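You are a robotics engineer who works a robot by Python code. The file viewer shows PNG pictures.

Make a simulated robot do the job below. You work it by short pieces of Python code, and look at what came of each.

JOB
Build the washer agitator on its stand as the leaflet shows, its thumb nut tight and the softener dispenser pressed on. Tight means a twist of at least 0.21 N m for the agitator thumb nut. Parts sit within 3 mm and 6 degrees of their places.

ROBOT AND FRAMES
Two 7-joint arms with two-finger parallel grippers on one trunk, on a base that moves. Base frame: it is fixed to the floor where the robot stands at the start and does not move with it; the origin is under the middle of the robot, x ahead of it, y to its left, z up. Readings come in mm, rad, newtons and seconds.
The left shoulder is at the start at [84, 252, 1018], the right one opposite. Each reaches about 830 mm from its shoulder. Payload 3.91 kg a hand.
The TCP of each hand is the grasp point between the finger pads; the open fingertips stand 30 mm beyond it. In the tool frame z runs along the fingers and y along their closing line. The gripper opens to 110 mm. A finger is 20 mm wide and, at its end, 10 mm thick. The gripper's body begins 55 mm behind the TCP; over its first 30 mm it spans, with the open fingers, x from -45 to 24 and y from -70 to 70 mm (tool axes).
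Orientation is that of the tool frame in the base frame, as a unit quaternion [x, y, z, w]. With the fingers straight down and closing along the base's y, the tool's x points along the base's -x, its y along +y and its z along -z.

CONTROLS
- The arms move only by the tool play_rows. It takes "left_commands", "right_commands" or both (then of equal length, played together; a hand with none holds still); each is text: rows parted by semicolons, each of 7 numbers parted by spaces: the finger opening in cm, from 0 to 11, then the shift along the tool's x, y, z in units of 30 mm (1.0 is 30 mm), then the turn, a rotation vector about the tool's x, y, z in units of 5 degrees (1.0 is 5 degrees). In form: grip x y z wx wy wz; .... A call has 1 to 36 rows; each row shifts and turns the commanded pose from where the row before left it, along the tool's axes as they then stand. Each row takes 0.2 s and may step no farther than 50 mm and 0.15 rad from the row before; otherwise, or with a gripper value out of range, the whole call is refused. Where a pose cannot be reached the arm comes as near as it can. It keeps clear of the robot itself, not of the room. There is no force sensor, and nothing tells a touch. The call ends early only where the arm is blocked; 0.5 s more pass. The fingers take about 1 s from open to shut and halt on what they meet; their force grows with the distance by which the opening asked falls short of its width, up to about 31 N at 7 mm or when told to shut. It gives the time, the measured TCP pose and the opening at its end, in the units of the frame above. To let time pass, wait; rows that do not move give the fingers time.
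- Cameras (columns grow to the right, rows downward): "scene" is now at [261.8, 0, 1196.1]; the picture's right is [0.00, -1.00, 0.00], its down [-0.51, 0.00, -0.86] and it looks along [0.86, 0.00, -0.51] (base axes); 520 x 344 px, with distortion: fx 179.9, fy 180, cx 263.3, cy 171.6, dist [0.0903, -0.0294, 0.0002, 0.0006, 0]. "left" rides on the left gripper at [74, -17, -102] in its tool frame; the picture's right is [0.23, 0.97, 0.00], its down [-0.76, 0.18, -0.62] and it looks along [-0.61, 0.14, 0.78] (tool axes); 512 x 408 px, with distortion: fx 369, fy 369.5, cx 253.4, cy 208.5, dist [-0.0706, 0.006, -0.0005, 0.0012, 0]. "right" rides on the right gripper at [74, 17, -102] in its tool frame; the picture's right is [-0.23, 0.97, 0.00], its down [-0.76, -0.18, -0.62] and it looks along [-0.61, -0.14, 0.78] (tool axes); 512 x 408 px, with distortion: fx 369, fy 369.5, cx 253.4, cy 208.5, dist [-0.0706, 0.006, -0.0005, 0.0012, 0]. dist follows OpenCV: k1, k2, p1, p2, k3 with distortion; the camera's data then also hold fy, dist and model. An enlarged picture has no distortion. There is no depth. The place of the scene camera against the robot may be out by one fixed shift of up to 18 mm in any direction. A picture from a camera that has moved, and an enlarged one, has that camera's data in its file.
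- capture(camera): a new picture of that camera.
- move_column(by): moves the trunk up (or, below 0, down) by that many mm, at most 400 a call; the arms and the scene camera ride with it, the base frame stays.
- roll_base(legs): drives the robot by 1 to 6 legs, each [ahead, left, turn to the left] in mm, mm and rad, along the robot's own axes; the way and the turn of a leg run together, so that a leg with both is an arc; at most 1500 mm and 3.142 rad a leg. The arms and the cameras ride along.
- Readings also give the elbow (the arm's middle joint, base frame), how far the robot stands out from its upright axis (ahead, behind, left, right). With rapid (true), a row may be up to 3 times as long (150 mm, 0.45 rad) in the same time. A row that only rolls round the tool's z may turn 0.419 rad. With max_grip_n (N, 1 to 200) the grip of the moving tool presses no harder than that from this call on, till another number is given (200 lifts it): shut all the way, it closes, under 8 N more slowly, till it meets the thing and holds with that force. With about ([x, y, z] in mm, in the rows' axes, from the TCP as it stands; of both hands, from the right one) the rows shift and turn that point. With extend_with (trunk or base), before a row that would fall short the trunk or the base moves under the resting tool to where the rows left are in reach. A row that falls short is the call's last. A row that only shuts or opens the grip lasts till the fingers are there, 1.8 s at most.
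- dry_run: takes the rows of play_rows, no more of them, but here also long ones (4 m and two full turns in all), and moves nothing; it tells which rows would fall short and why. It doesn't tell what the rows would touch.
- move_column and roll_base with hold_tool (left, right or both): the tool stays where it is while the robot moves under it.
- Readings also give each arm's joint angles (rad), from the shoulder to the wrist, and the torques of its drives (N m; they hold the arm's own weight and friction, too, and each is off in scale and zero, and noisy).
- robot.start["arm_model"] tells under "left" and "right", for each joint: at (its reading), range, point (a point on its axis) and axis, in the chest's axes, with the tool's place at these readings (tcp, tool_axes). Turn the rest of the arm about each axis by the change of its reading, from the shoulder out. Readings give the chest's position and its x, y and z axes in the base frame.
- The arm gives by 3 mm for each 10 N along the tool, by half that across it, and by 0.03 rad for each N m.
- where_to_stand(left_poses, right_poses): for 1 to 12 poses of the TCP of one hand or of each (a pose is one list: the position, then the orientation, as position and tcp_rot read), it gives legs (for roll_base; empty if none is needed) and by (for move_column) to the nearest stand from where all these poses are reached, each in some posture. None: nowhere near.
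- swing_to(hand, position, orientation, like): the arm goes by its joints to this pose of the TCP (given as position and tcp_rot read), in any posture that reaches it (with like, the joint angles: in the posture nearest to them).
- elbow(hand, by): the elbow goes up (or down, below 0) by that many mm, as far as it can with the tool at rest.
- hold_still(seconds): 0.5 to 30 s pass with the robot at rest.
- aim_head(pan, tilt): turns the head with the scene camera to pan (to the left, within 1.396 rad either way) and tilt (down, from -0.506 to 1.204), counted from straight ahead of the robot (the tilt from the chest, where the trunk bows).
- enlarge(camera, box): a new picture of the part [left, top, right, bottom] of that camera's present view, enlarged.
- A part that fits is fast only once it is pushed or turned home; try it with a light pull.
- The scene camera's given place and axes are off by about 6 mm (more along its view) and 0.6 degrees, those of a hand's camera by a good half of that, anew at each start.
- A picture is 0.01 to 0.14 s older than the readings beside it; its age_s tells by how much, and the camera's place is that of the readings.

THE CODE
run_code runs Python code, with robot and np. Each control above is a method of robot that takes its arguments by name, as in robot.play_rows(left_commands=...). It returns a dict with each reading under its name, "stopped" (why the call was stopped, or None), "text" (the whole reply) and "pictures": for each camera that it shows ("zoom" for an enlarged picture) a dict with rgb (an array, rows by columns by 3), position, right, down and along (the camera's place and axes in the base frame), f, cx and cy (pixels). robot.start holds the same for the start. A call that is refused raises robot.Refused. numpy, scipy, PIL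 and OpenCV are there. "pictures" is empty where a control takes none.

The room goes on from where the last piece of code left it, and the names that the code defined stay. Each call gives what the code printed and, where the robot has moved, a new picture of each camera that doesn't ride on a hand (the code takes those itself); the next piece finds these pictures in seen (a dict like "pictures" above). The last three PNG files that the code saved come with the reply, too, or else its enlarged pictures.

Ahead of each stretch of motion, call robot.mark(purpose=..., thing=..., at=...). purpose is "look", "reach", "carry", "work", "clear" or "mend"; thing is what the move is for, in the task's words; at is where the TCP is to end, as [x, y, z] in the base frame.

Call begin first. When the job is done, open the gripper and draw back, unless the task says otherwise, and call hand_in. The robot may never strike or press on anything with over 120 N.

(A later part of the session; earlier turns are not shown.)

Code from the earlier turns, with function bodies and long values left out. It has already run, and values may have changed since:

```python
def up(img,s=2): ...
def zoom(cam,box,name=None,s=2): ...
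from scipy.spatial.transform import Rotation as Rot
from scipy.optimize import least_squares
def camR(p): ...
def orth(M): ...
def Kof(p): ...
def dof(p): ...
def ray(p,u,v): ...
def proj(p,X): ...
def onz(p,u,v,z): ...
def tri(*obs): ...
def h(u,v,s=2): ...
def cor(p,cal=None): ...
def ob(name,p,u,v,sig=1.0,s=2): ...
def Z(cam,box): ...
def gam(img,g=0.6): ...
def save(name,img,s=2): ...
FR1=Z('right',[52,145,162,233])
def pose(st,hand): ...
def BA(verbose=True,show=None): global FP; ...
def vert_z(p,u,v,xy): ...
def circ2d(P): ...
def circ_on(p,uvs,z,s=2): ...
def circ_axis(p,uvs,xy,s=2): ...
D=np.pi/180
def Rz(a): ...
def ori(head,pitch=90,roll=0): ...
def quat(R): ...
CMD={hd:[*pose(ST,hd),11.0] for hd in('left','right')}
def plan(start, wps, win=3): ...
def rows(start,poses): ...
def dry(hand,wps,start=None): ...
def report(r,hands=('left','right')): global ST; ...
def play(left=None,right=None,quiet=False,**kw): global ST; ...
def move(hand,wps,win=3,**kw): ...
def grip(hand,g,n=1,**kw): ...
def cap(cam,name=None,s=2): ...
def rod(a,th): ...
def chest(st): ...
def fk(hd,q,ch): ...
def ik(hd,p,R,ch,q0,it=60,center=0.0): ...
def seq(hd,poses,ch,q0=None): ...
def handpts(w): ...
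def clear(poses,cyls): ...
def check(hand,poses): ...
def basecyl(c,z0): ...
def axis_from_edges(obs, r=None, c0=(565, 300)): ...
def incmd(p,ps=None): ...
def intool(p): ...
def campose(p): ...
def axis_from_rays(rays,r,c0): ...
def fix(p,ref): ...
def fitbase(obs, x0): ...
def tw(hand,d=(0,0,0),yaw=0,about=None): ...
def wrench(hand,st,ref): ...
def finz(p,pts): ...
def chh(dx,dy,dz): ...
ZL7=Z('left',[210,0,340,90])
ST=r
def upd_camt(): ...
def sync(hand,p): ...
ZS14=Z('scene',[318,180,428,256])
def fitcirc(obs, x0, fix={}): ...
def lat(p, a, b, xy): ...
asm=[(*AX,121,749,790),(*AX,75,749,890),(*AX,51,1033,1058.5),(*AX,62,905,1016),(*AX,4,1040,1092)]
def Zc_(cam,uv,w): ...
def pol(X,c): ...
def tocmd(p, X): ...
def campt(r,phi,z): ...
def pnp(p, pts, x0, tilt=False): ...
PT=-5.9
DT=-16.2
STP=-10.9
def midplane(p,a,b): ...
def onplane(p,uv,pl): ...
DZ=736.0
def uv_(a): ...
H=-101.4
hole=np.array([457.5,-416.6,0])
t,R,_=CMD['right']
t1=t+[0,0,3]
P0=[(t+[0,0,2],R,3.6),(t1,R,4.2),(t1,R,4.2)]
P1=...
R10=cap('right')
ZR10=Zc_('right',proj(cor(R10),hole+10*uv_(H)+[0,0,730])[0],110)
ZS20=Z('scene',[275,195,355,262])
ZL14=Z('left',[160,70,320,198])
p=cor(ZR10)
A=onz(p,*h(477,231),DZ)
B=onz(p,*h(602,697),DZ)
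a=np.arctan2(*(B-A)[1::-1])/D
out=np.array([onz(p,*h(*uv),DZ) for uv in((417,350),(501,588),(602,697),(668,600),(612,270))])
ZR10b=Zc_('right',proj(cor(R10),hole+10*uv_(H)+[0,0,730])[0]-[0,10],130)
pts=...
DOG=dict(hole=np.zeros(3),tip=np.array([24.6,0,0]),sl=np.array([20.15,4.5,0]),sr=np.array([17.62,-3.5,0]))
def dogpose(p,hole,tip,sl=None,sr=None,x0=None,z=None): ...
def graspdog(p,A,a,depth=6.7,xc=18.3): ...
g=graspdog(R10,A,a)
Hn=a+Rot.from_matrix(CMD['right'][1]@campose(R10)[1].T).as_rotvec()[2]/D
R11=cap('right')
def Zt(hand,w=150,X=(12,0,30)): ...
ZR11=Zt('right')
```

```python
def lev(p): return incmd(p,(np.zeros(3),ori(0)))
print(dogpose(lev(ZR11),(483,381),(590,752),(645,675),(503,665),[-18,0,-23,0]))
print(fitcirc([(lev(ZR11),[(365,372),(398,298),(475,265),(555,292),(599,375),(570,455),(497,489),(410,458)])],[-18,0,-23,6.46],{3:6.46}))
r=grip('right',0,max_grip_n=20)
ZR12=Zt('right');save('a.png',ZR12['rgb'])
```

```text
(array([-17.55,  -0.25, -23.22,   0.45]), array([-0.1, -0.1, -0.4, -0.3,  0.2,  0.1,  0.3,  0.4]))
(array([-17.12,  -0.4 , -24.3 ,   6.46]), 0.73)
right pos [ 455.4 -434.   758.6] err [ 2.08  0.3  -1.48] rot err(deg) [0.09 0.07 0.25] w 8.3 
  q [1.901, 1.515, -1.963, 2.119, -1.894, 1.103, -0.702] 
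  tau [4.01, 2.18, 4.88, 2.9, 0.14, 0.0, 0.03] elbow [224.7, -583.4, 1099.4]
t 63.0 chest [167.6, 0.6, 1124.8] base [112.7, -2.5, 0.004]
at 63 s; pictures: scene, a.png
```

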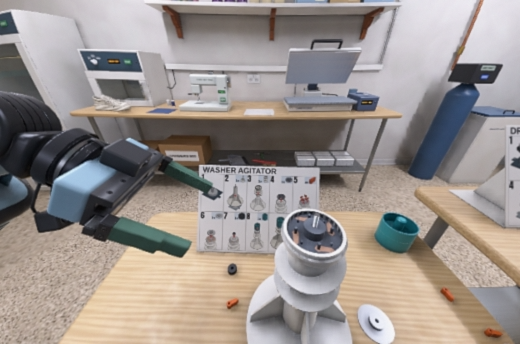

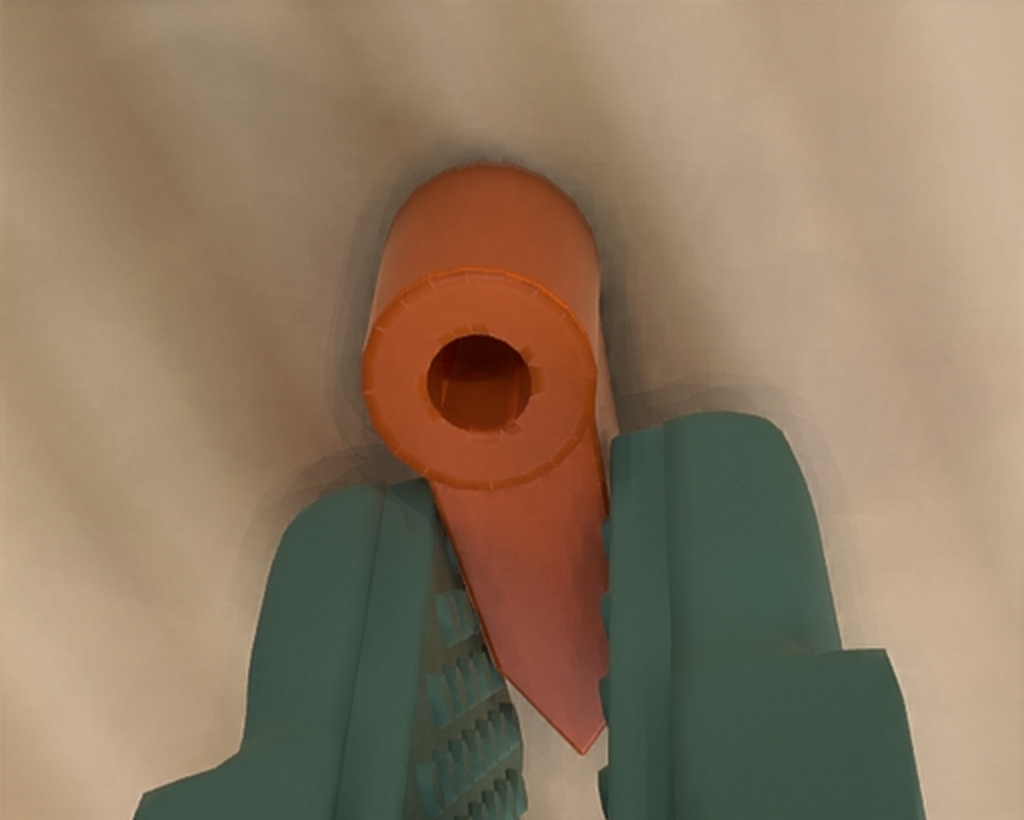

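```python
CC=np.array([583.4,-78.15]);CY=1.35
def pinpos(k): return np.r_[CC,1063.1]+28.85*uv_(CY+90*k)
def dogdir(k): return CY+90*k+80.4
dh,f_=dogpose(lev(ZR12),(480,383),(583,754),None,(499,668),[-18,0,-23,0],z=(-23.3,.2));print(dh,f_)
def hoverdog(k,dh,gap=5.5):
    Hh=dogdir(k)-dh[3];return pinpos(k)+[0,0,gap+15.5]-Rz(Hh)@dh[:3],Hh
hv,Hh=hoverdog(2,dh);hv=hv-[.3,-.3,0];print(hv,Hh)
t0=CMD['right'][0].copy()
P=plan(CMD['right'],[(t0+[0,0,16],None,0,12),(t0+[4,10,120],None,0,38),([500,-310,1060],ori(Hh),0,44),(hv+[-10,-75,42],None,0,40),(hv+[0,-6,16],None,0,22),(hv,None,0,10)])
print(clear([(p-[0,0,9],R,1) for p,R,g in P],asm));check('right',P)
robot.mark(purpose='carry',thing='dog',at=(hv-[0,0,16.5]).tolist())
r=play(right=P)
def look3(tag=''):
    global ZH,ZLs,ZSs
    ZH=Zt('right',250,(12,8,40));save('a.png',ZH['rgb'])
    ZLs=Z('left',[160,70,320,198]);save('b.png',ZLs['rgb'])
    ZSs=Z('scene',[275,195,355,262]);save('c.png',ZSs['rgb'])
look3()
```

```text
[-17.41  -0.45 -23.29  -0.02] [ 0.1  0.2  0.2 -0.1 -0.2 -0.1  0. ]
[ 552.21  -95.82 1107.39] 261.77422567639354
[166, 169, 178, 195, 200, 188, 164, 145, 131, 121, 116, 117, 96, 71, 57, 44, 35, 23, 15, 9, 8]
model: worst err 0.0 margins [0.38 0.36 0.33 0.28 0.25 0.22 0.21 0.22 0.24 0.2  0.2  0.22 0.24 0.24 0.25 0.27 0.3  0.32 0.34 0.35 0.36] q [ 2.56  0.5  -1.61  1.83 -1.1   1.65 -0.09] elbow [ 454.65 -386.1  1259.07]
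every row is in reach
right pos [ 554.2  -95.8 1107.4] err [1.99 0.02 0.01] rot err(deg) [ 0.07 -0.09  0.04] w 8.3 
  q [2.468, 0.501, -1.508, 1.827, -1.166, 1.721, -0.061] 
  tau [11.41, -1.35, 5.94, -3.04, 0.09, 0.1, -0.02] elbow [464.5, -387.0, 1240.1]
t 67.6 chest [165.6, 0.8, 1126.4] base [112.7, -2.4, 0.004]
at 68 s; pictures: scene, a.png, b.png, c.png
```

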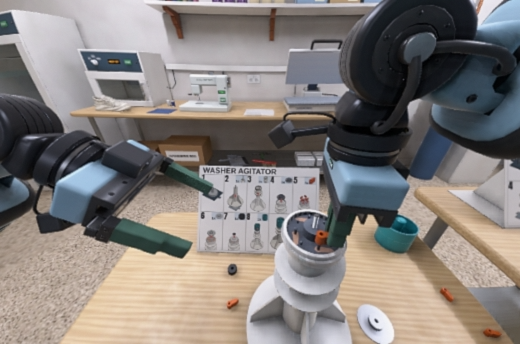

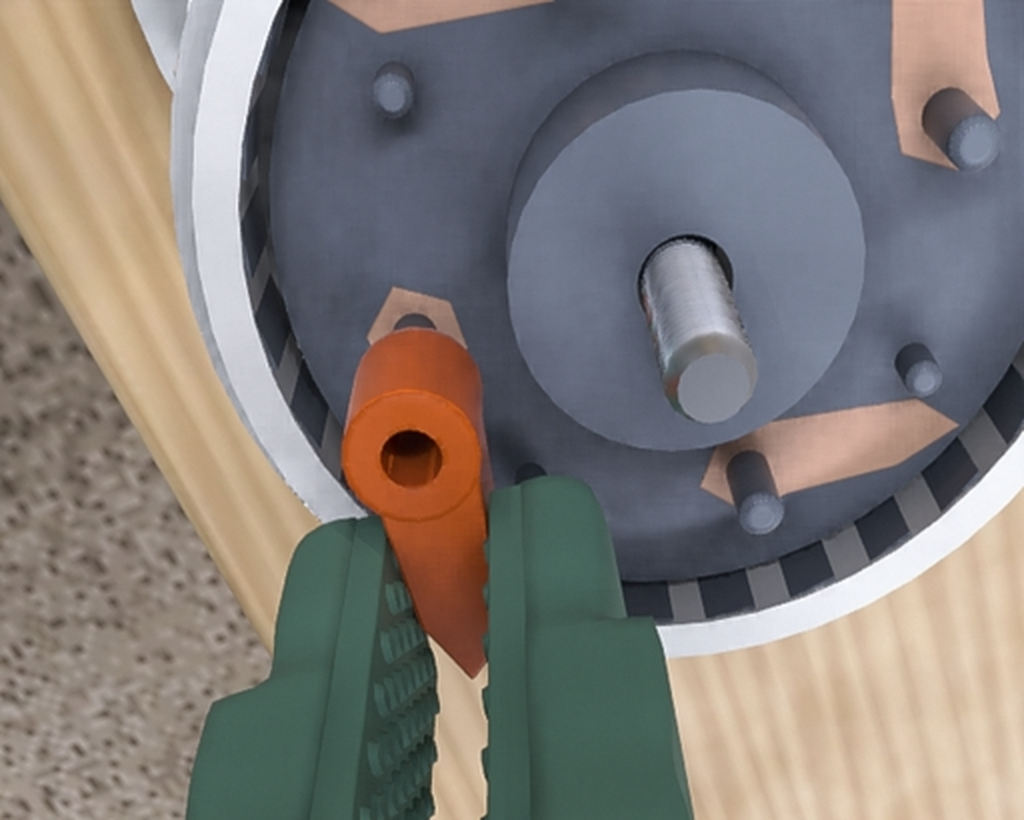

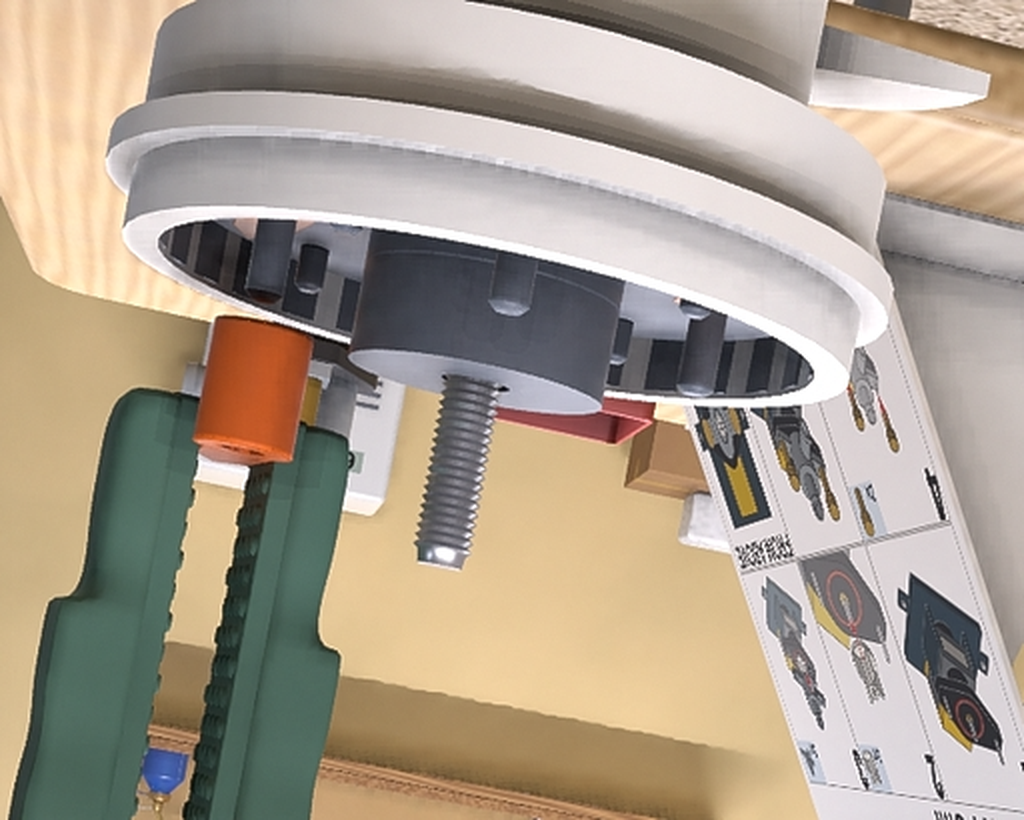

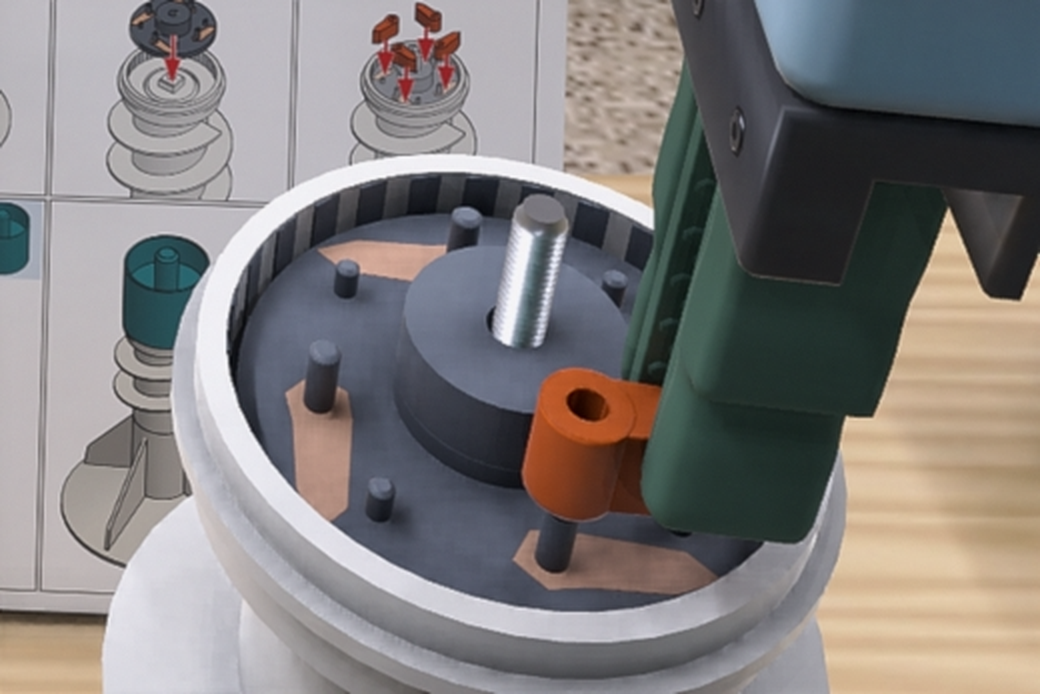

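```python
PT=-5.25;DT=-16.2;STP=-10.6
def sidefix(ZS,pairs):
    # shift the scene picture's camera so that known points fall on their pixels
    c=cor(ZS);f=lambda x:np.concatenate([proj(dict(c,position=c['position']+x[0]*c['right']+x[1]*c['down']),X)[0]-h(*uv) for X,uv in pairs])
    s=least_squares(f,[0,0]);q=dict(ZS);q['position']=ZS['position']+s.x[0]*c['right']+s.x[1]*c['down'];print('scene fix',s.x,np.round(s.fun,1));return q
PIN={0:np.array([612.25,-77.47,1063.04]),1:np.array([582.89,-49.04,1063.21]),2:np.array([554.58,-78.87,1063.13])}
PIN[3]=onz(cor(ZS20),*h(702,337),1063.1);print(PIN[3])
STT=onplane(ZS20,(546,200),midplane(ZL14,(417,561),(462,570)));print(STT)
def leftfix(ZL):
    # the left camera is still: reuse the pose it had for the pins
    q=dict(ZL);q.update({k:ZL14[k] for k in('position','right','down','along')});return q
S=sidefix(ZSs,[(PIN[0],(466,216)),(PIN[1],(324,349)),(STT,(543,208))]);L=leftfix(ZLs)
top=onplane(S,(588,403),midplane(L,(193,437),(293,455)));print('dog top',top,'offset',PIN[2]-top)
print('bottom x',lat(L,(214,322),(311,338),PIN[2][:2]),vert_z(cor(L),*h(262,322),top[:2]))
x,f_=pnp(lev(ZH),[(np.zeros(3),(686,270)),(campt(28.85,0,PT),(974,143)),(campt(28.85,270,PT),(762,517)),(campt(30.9,131,STP),(392,96)),(campt(30.9,311,STP),(924,379)),(campt(40.4,305.6,DT),(958,425)),(np.array([0,0,23.2]),(715,388))],[-20,28,-40,99]);print(x,f_)
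pin=x[:3]+Rz(x[3])@campt(28.85,180,PT);dh2,f_=dogpose(lev(ZH),(411,459),(472,679),None,None,[-18,0,-23,0],z=(-23.3,.05));print(pin,dh2,'offset world',Rz(Hh)@(pin-dh2[:3]),'yaw',x[3]+180+80.4-360-dh2[3])
```

```text
[ 584.66 -107.46 1063.1 ]
[ 583.3   -78.47 1092.35]
scene fix [-0.02  0.1 ] [ 0.6  0.2 -0.1 -0.3 -0.4  0.2]
dog top [ 555.44  -79.37 1082.96] offset [ -0.86   0.5  -19.83]
bottom x [0.66 0.01] (np.float64(1066.3664713143303), np.float64(0.46948930731660604))
[-22.78  26.9  -37.45  99.69] [-0.8  6.2  1.5 -0.1 -0.6 -1.6 -0.1 -0.1  0.3  0.5  1.   0.4 -1.2 -4.7]
[-17.93  -1.54 -42.7 ] [-17.41  -0.56 -23.3   -0.11] offset world [ -0.89   0.65 -19.4 ] yaw 0.19130575037333603
at 68 s; pictures: none, as the robot has not moved
```

```python
ref=ST
r=move('right',[(tw('right',(-.85,.55,-1.5))[0],None,0,1.5),(tw('right',(-.85,.55,-7))[0],None,0,3)],win=1);print(wrench('right',ST,ref))
look3()
```

```text
right pos [ 552.2  -95.1 1099.7] err [ 0.84  0.17 -0.69] rot err(deg) [-0.01 -0.16  0.2 ] w 8.3 
  q [2.457, 0.503, -1.513, 1.841, -1.175, 1.71, -0.052] 
  tau [11.03, -0.1, 5.92, -2.11, 0.09, -0.04, 0.03] elbow [464.5, -388.2, 1237.7]
t 68.8 chest [165.6, 0.8, 1126.4] base [112.7, -2.4, 0.004]
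[ 3.99  4.11  2.6  -0.91  0.77  0.05]
at 69 s; pictures: scene, a.png, b.png, c.png
```

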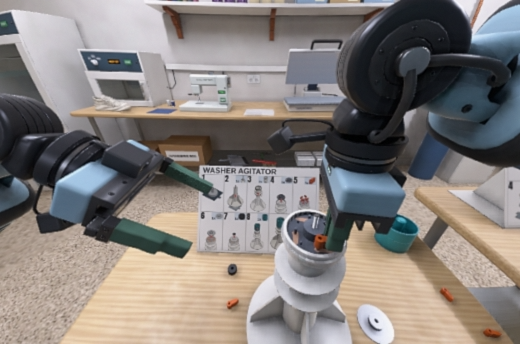

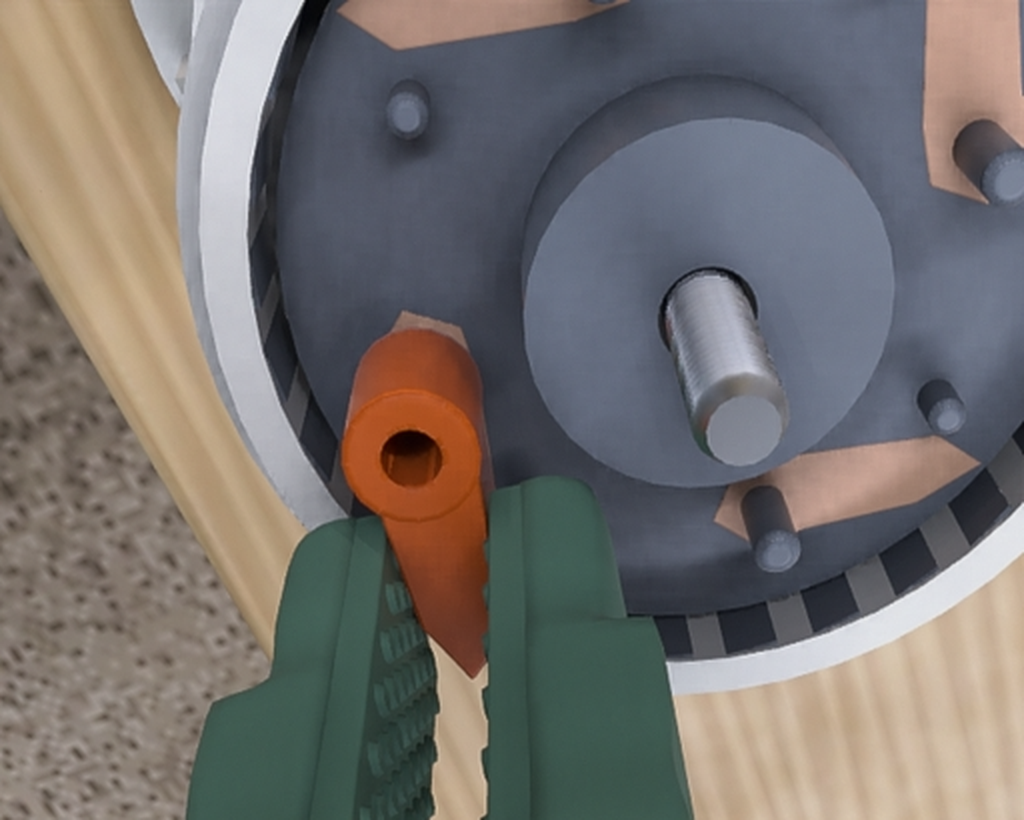

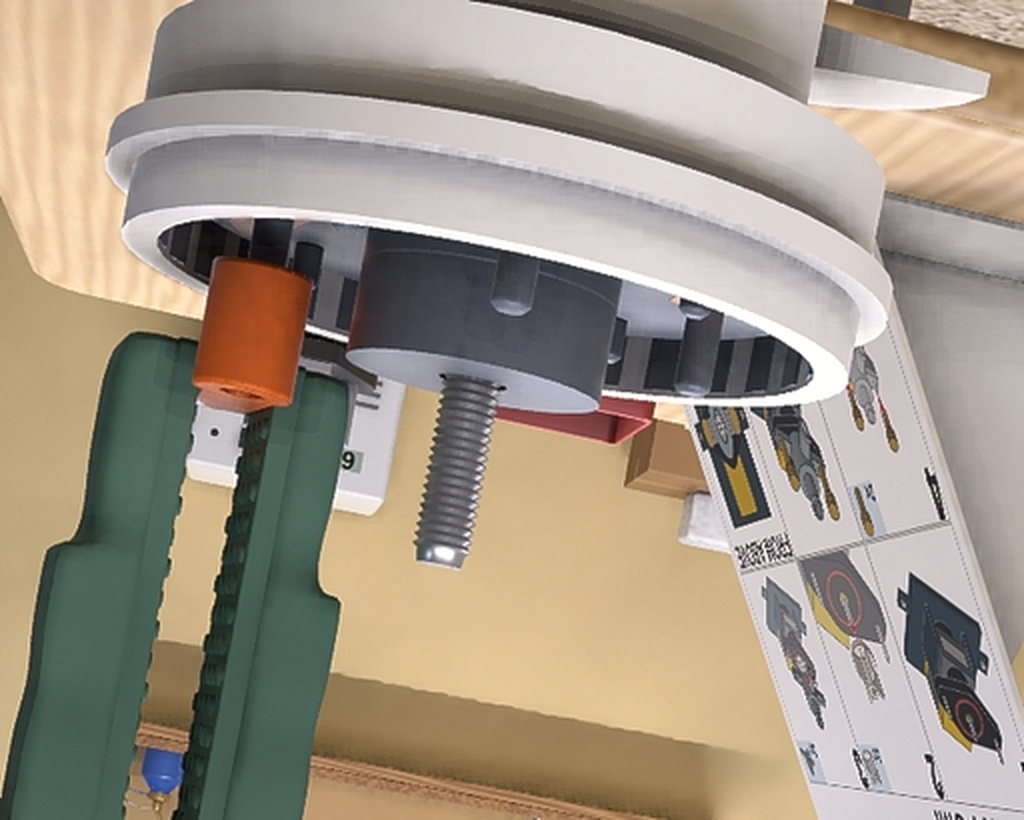

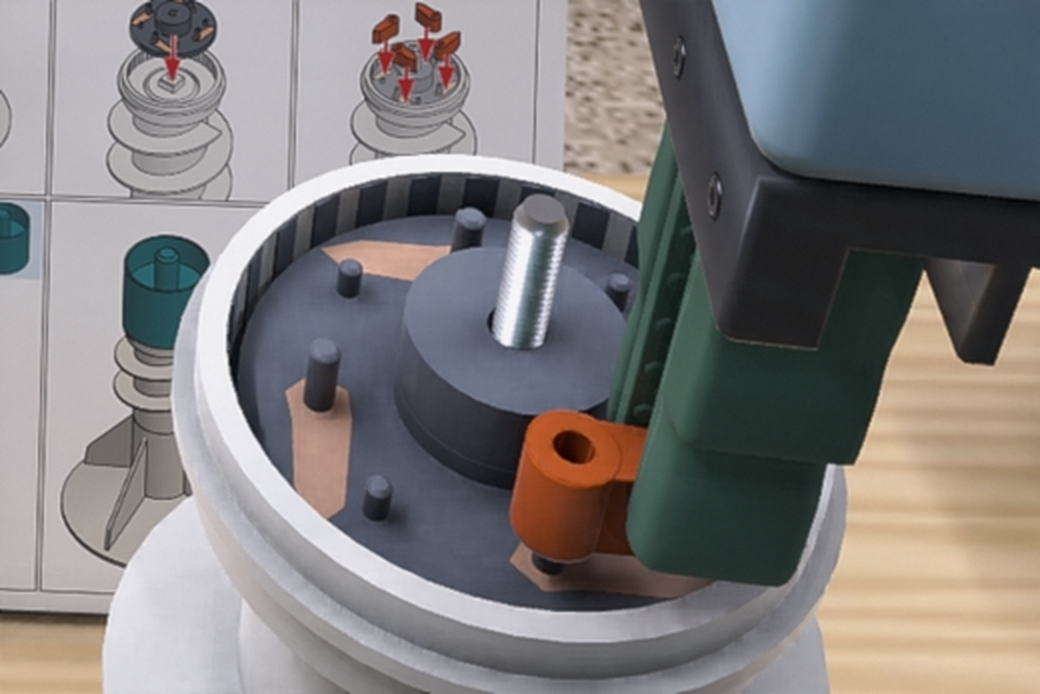

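```python
r=move('right',[(tw('right',(.4,0,-8))[0],None,0,3)],win=1);print(wrench('right',ST,ref))
look3()
```

```text
right pos [ 553.   -94.4 1091.1] err [ 1.24  0.87 -1.29] rot err(deg) [-0.1  -0.24  0.04] w 8.3 
  q [2.443, 0.506, -1.52, 1.855, -1.19, 1.696, -0.047] 
  tau [11.16, -0.4, 6.04, -2.41, 0.14, 0.07, -0.04] elbow [465.2, -389.1, 1233.9]
t 69.9 chest [165.5, 0.8, 1126.4] base [112.7, -2.5, 0.004]
[ 2.75  3.19  1.31 -0.65  0.48 -0.02]
at 70 s; pictures: scene, a.png, b.png, c.png
```

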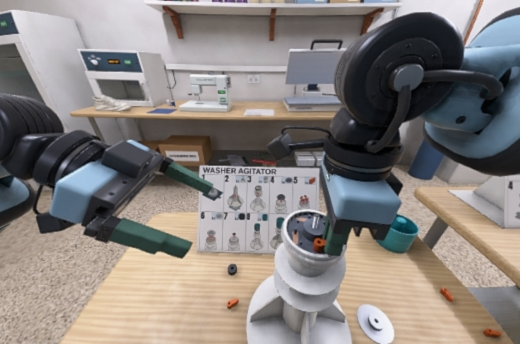

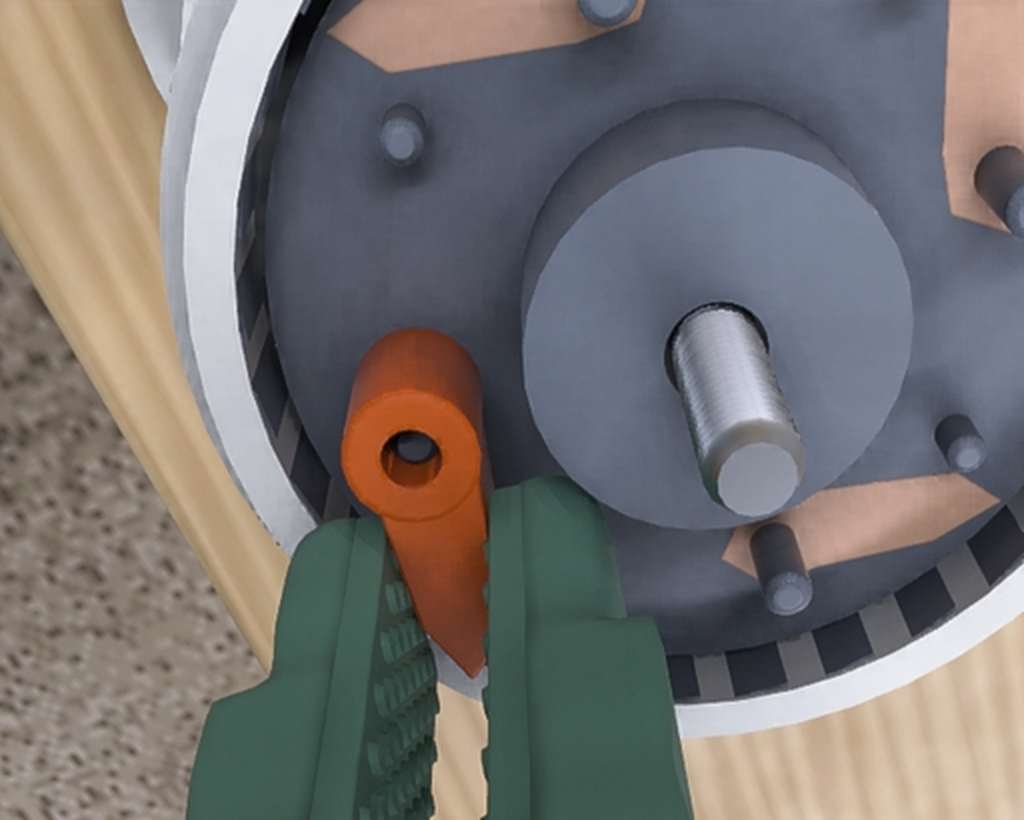

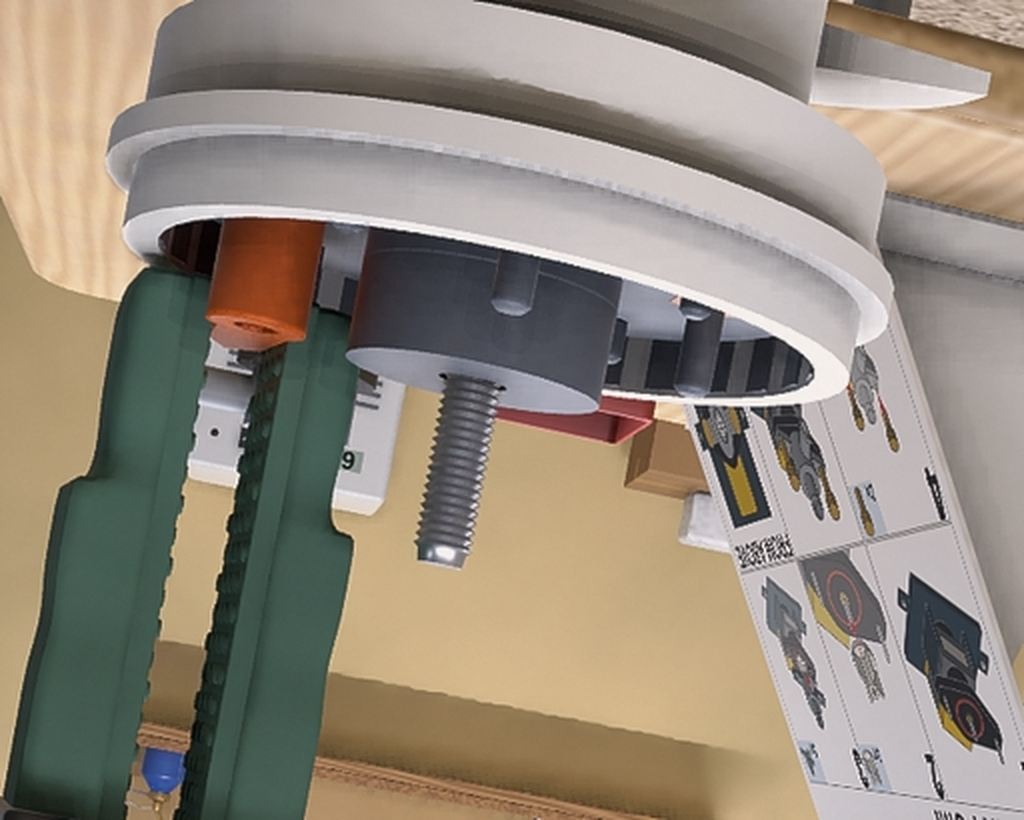

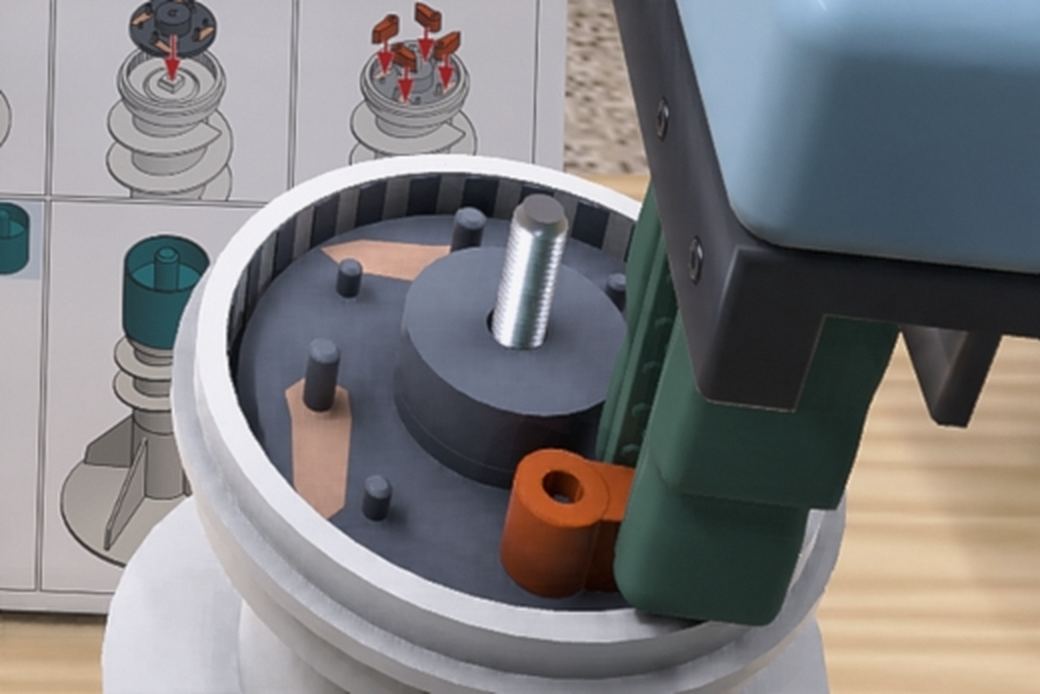

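```python
print('dog top z',vert_z(cor(leftfix(ZLs)),*h(257,327),PIN[2][:2]))
def edgeplane(p,a,b):
    o,d1=ray(cor(p),*h(*a));_,d2=ray(cor(p),*h(*b));n=np.cross(d1,d2);return o,n/np.linalg.norm(n)
ZN=Z('scene',[400,160,520,270]);save('a.png',ZN['rgb'])
ZN2=Z('left',[120,20,400,150]);save('b.png',ZN2['rgb'])
save('c.png',ZS14['rgb'])
```

```text
dog top z (np.float64(1067.2114930651114), np.float64(0.12359538181098897))
at 70 s; pictures: a.png, b.png, c.png
```

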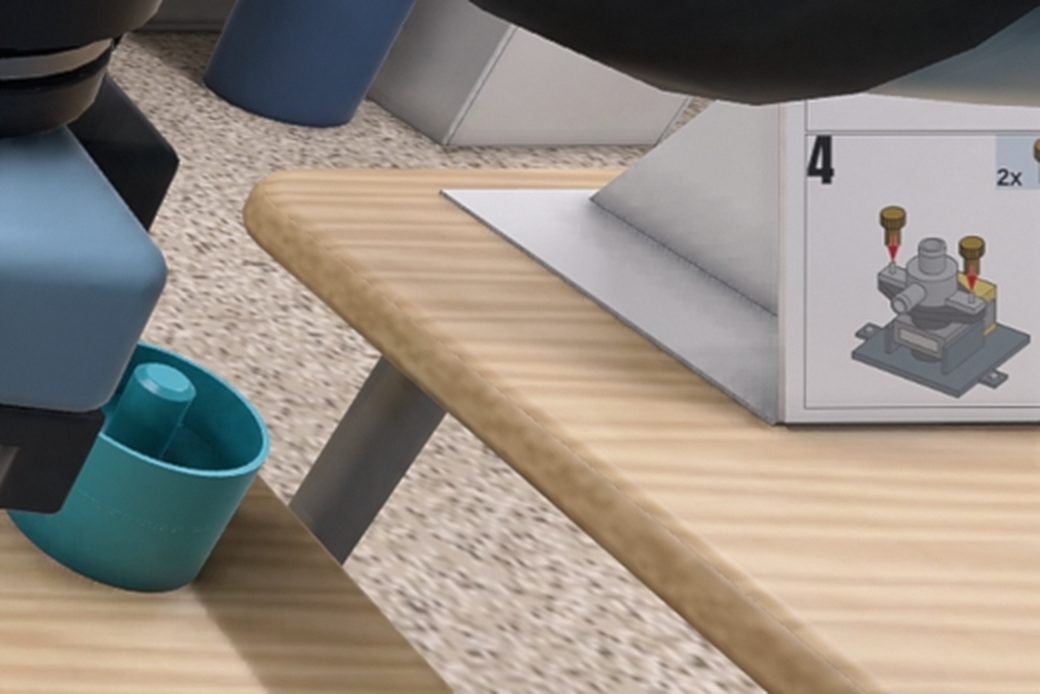

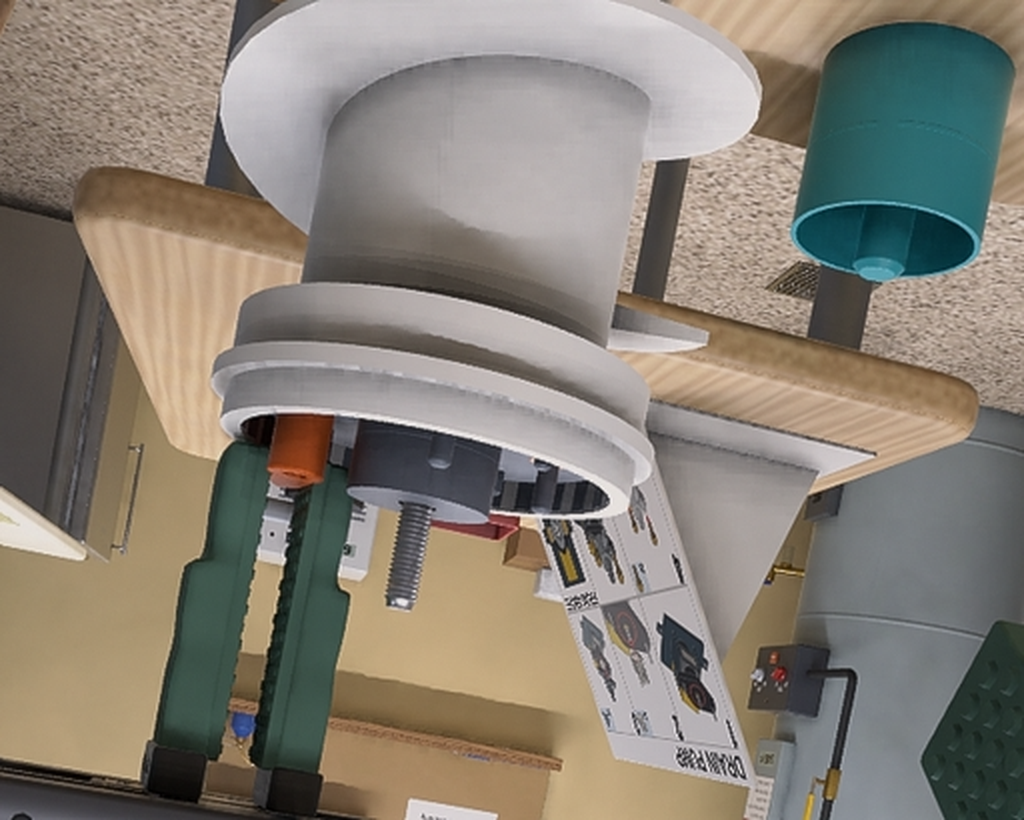

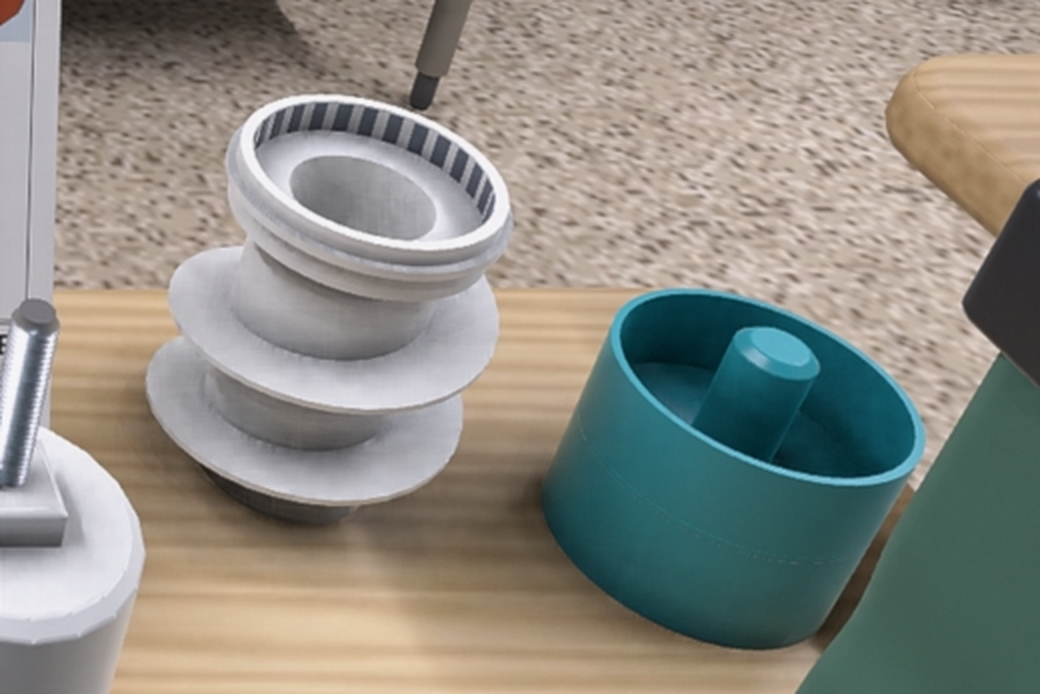

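```python
X,e=tri((cor(ZN),*h(440,191)),(cor(ZN2),*h(878,455)));print(X,e);zt=X[2]
print('top edge',[onz(cor(ZN),*h(*uv),zt) for uv in((300,235),(560,445),(860,685))],[onz(cor(ZN2),*h(*uv),zt) for uv in((130,205),(300,252),(720,352),(930,410))])
print('low edge',[onz(cor(ZN),*h(*uv),zt-35) for uv in((385,357),(768,693))],[onz(cor(ZN2),*h(*uv),zt-35) for uv in((205,184),(700,310))])
print('leaflet',onz(cor(ZN),*h(780,425),zt))
```

```text
[ 979.27 -704.87  862.27] [0.18, 0.18]
top edge [array([ 933.82, -585.87,  862.27]), array([ 774.9 , -592.67,  862.27]), array([ 655.88, -598.87,  862.27])] [array([ 438.62, -570.76,  862.27]), array([ 536.88, -577.09,  862.27]), array([ 798.45, -563.55,  862.27]), array([ 947.41, -571.68,  862.27])]
low edge [array([ 870.23, -601.89,  827.27]), array([ 674.96, -605.97,  827.27])] [array([ 473.87, -608.2 ,  827.27]), array([ 791.72, -602.05,  827.27])]
leaflet [ 788.92 -710.44  862.27]
at 70 s; pictures: none, as the robot has not moved
```

```python
def clearbox(poses,lo=(415,-1500,822),hi=(1015,-599,862)):
    out=[]
    for p,R,g in poses:
        X=p+handpts(g*10)@R.T;d=np.maximum(np.maximum(np.array(lo)-X,X-np.array(hi)),0);out.append(round(float(np.linalg.norm(d,axis=1).min())))
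    return out
def dogtcp(A,a,pit,depth=7.0,xl=9.6): return A+Rz(a)@[xl,.6,-depth]-ori(a,pit)@[10,0,30]
H=-105;PIT=75;A3=np.array([580.5,-538,736.]);g=dogtcp(A3,H,PIT);print(g)
t,R,_=CMD['right']
P0=[(t,R,1.25),(t,R,1.25)]
P1=plan(P0[-1],[(t+[0,0,10],R,1.25,6),(t+[-2,-8,45],R,1.4,20),([560,-220,1130],ori(-100,86),2,38),([578,-430,1010],ori(H,PIT),2.2,44),(g+[0,14,120],ori(H,PIT),2.2,40),(g+[-1,1,34],ori(H,PIT),2.2,22)])
P2=plan(P1[-1],[(g,None,1.8,10)])
print(len(P1),clear(P1,asm),clearbox(P1+P2));check('right',P0+P1+P2)
```

```text
[ 578.1  -549.26  760.57]
23 [5, 7, 14, 18, 35, 49, 70, 97, 118, 115, 119, 137, 163, 184, 200, 219, 243, 258, 252, 245, 240, 238, 237] [531, 533, 536, 538, 525, 495, 462, 425, 384, 341, 299, 256, 214, 174, 136, 100, 66, 45, 38, 37, 20, 6, 4, 4, 4, 4, 4, 3, 3]
model: worst err 0.0 margins [0.34 0.36 0.37 0.37 0.35 0.32 0.29 0.26 0.24 0.21 0.2  0.2  0.2  0.2  0.2  0.23 0.28 0.34 0.41 0.48 0.53 0.58 0.63 0.66 0.67 0.67 0.68 0.69 0.71 0.72 0.72] q [ 1.81  1.23 -1.76  1.5  -1.86  1.28 -0.93] elbow [ 316.64 -554.57 1075.69]
every row is in reach
at 70 s; pictures: scene
```

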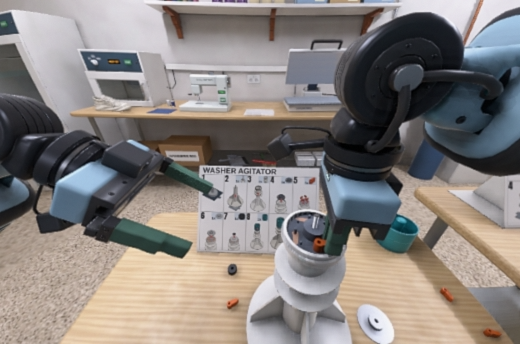

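```python
PIT=72;g=dogtcp(A3,H,PIT,xl=10.2)
P1=plan(P0[-1],[(t+[0,0,10],R,1.25,6),(t+[-2,-8,45],R,1.4,20),([560,-220,1130],ori(-100,86),2,38),([578,-430,1010],ori(H,PIT),2.2,44),(g+[0,16,120],ori(H,PIT),2.2,40),(g+[-1,3,36],ori(H,PIT),2.2,22)])
print(clearbox(P1))
robot.mark(purpose='clear',thing='dog',at=(t+[0,0,45]).tolist())
robot.mark(purpose='reach',thing='dog',at=g.tolist())
r=play(right=P0+P1)
R12=cap('right','a.png');R12['cmd']=list(CMD['right']);print(campose(R12)[0])
ZR13=Zc_('right',proj(cor(R12),A3+10*uv_(H)-[0,0,5])[0],140);save('b.png',ZR13['rgb'])
ZS21=Z('scene',[275,195,355,262]);save('c.png',ZS21['rgb'])
```

```text
[531, 533, 536, 538, 526, 496, 463, 427, 386, 344, 301, 259, 217, 177, 140, 103, 69, 48, 40, 38, 26, 13, 11]
right pos [ 579.  -545.5  796.4] err [ 1.62 -0.26 -0.22] rot err(deg) [ 0.1   0.06 -0.16] w 21.6 
  q [2.07, 1.23, -1.997, 1.581, -1.834, 1.337, -0.873] 
  tau [9.09, -0.2, 6.08, 0.28, -0.12, 0.3, -0.03] elbow [317.5, -556.8, 1105.7]
t 75.4 chest [167.0, -1.1, 1124.5] base [112.7, -2.5, 0.004]
[ 578.45 -544.64  794.62]
at 75 s; pictures: scene, a.png, b.png, c.png
```

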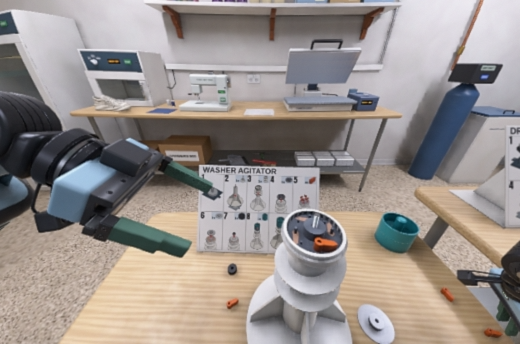

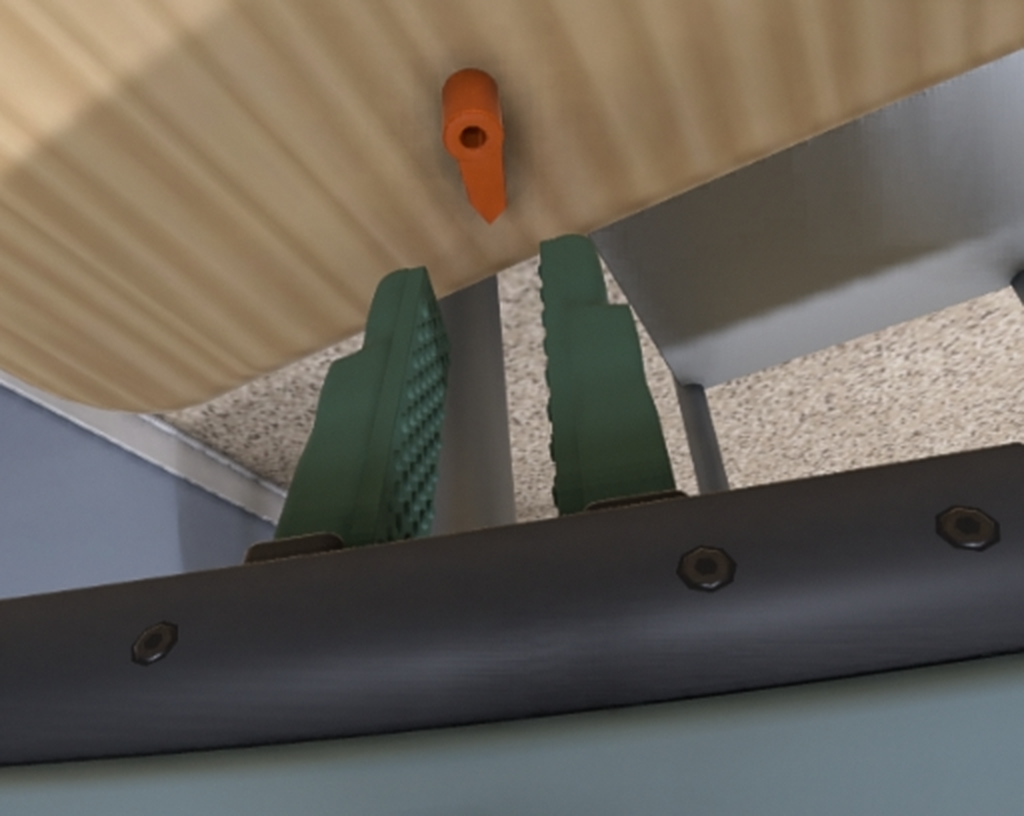

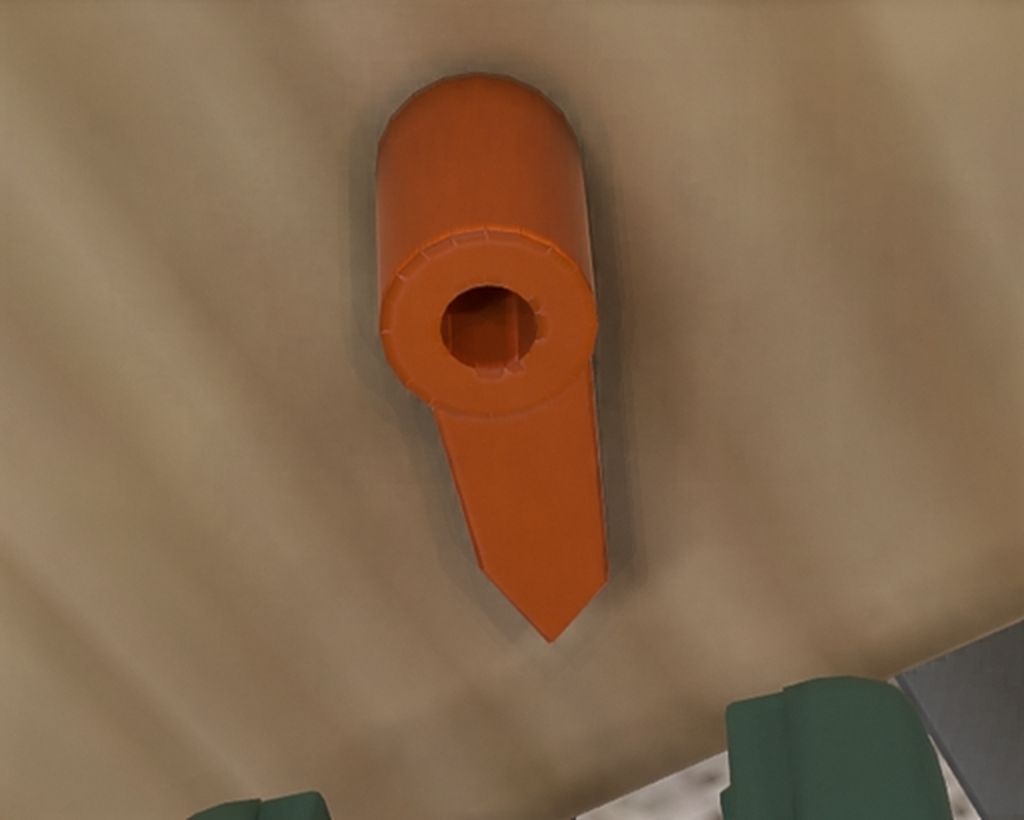

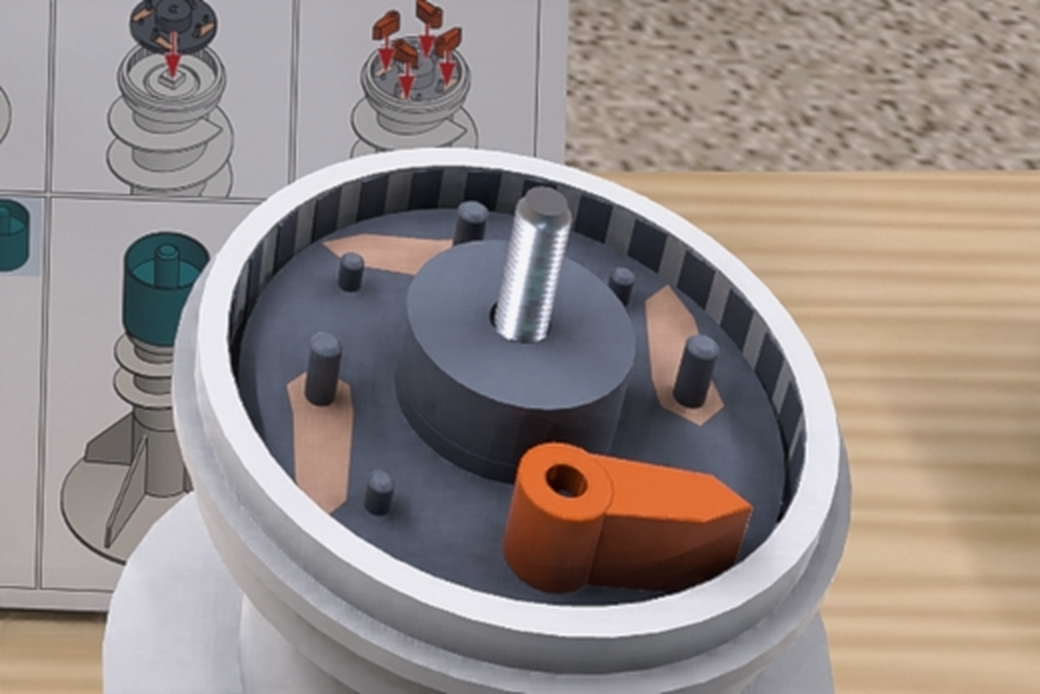

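```python
def dogyaw(p,a,b,z=1067.2):
    A=onz(cor(p),*h(*a),z);B=onz(cor(p),*h(*b),z);return A,np.arctan2(*(B-A)[1::-1])/D,np.linalg.norm(B-A)
print(dogyaw(ZS21,(566,480),(752,508)))
PS=[onz(cor(ZS21),*h(*uv),1063.1) for uv in((473,210),(325,341),(701,343))];print(PS,np.arctan2(*(PS[1]-PS[2])[1::-1])/D-90)
print(dogpose(cor(ZR13),(490,327),(552,643),(607,580),(480,567),[580,-538,736,-105]))
x,f_=dogpose(cor(ZR13),(490,327),(552,643),(607,580),(480,567),[580,-538,736,-105],z=(735.3,.5));print(x,f_)
ZN=Z('scene',[420,235,520,335]);save('a.png',ZN['rgb'])
```

```text
(array([ 554.56,  -78.17, 1067.2 ]), np.float64(-100.01774841623508), np.float64(24.941475177150153))
[array([ 612.28,  -78.04, 1063.1 ]), array([ 583.32,  -49.02, 1063.1 ]), array([ 583.7 , -107.12, 1063.1 ])] 0.3808445423922109
(array([ 581.04, -538.74,  734.7 , -110.3 ]), array([-0.2, -0.1, -0.9, -0.6,  0.5,  0.3,  0.6,  0.4]))
[ 581.21 -538.39  735.18 -110.31] [-0.3 -0.5 -0.9 -0.4  0.6  0.4  0.6  0.5 -0.2]
at 75 s; pictures: a.png
```

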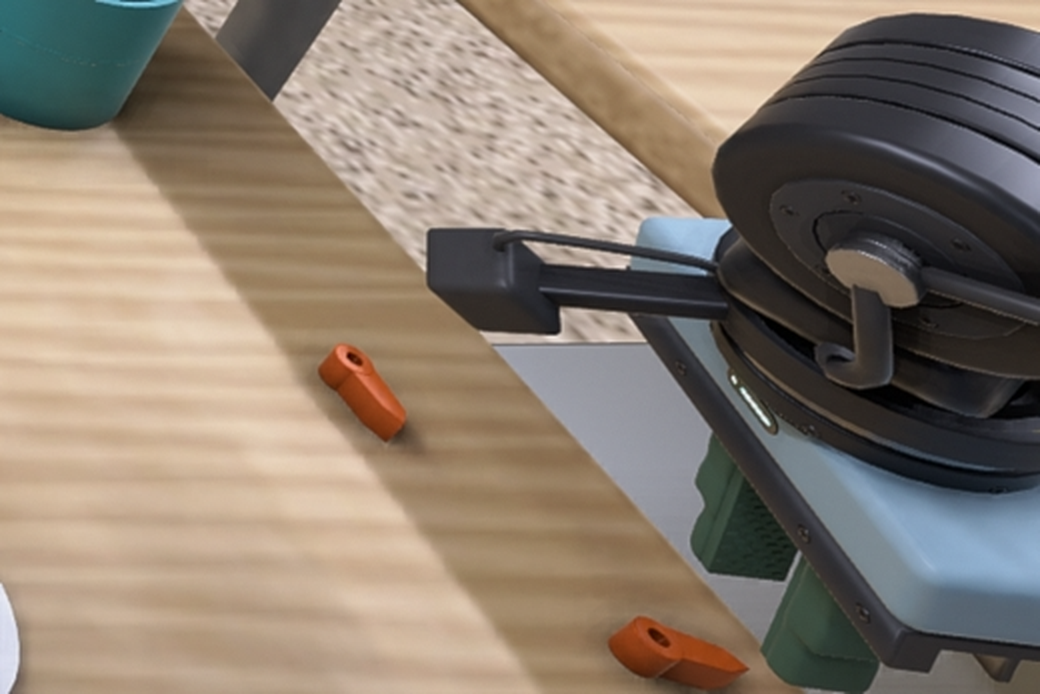

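```python
a=x[3];g=tocmd(R12,dogtcp(x[:3],a,PIT,depth=6.8,xl=10.4));Hn=a+Rot.from_matrix(CMD['right'][1]@campose(R12)[1].T).as_rotvec()[2]/D;print(g,Hn)
r=move('right',[(g+[0,0,12],ori(Hn,PIT),1.9,12),(g,None,1.8,6)],win=2)
ZR14=Zt('right',160,(14,0,26));save('a.png',ZR14['rgb'])
```

```text
[ 577.02 -549.34  762.03] -109.9670336835582
right pos [ 577.5 -548.8  760.7] err [ 0.48  0.54 -1.33] rot err(deg) [ 0.16 -0.    0.33] w 18.3 
  q [1.986, 1.183, -2.0, 1.496, -1.82, 1.269, -0.81] 
  tau [8.84, 1.47, 5.13, 0.51, -0.08, 0.21, 0.07] elbow [331.8, -547.8, 1090.8]
t 76.7 chest [167.0, -1.1, 1124.5] base [112.7, -2.5, 0.004]
at 77 s; pictures: scene, a.png
```

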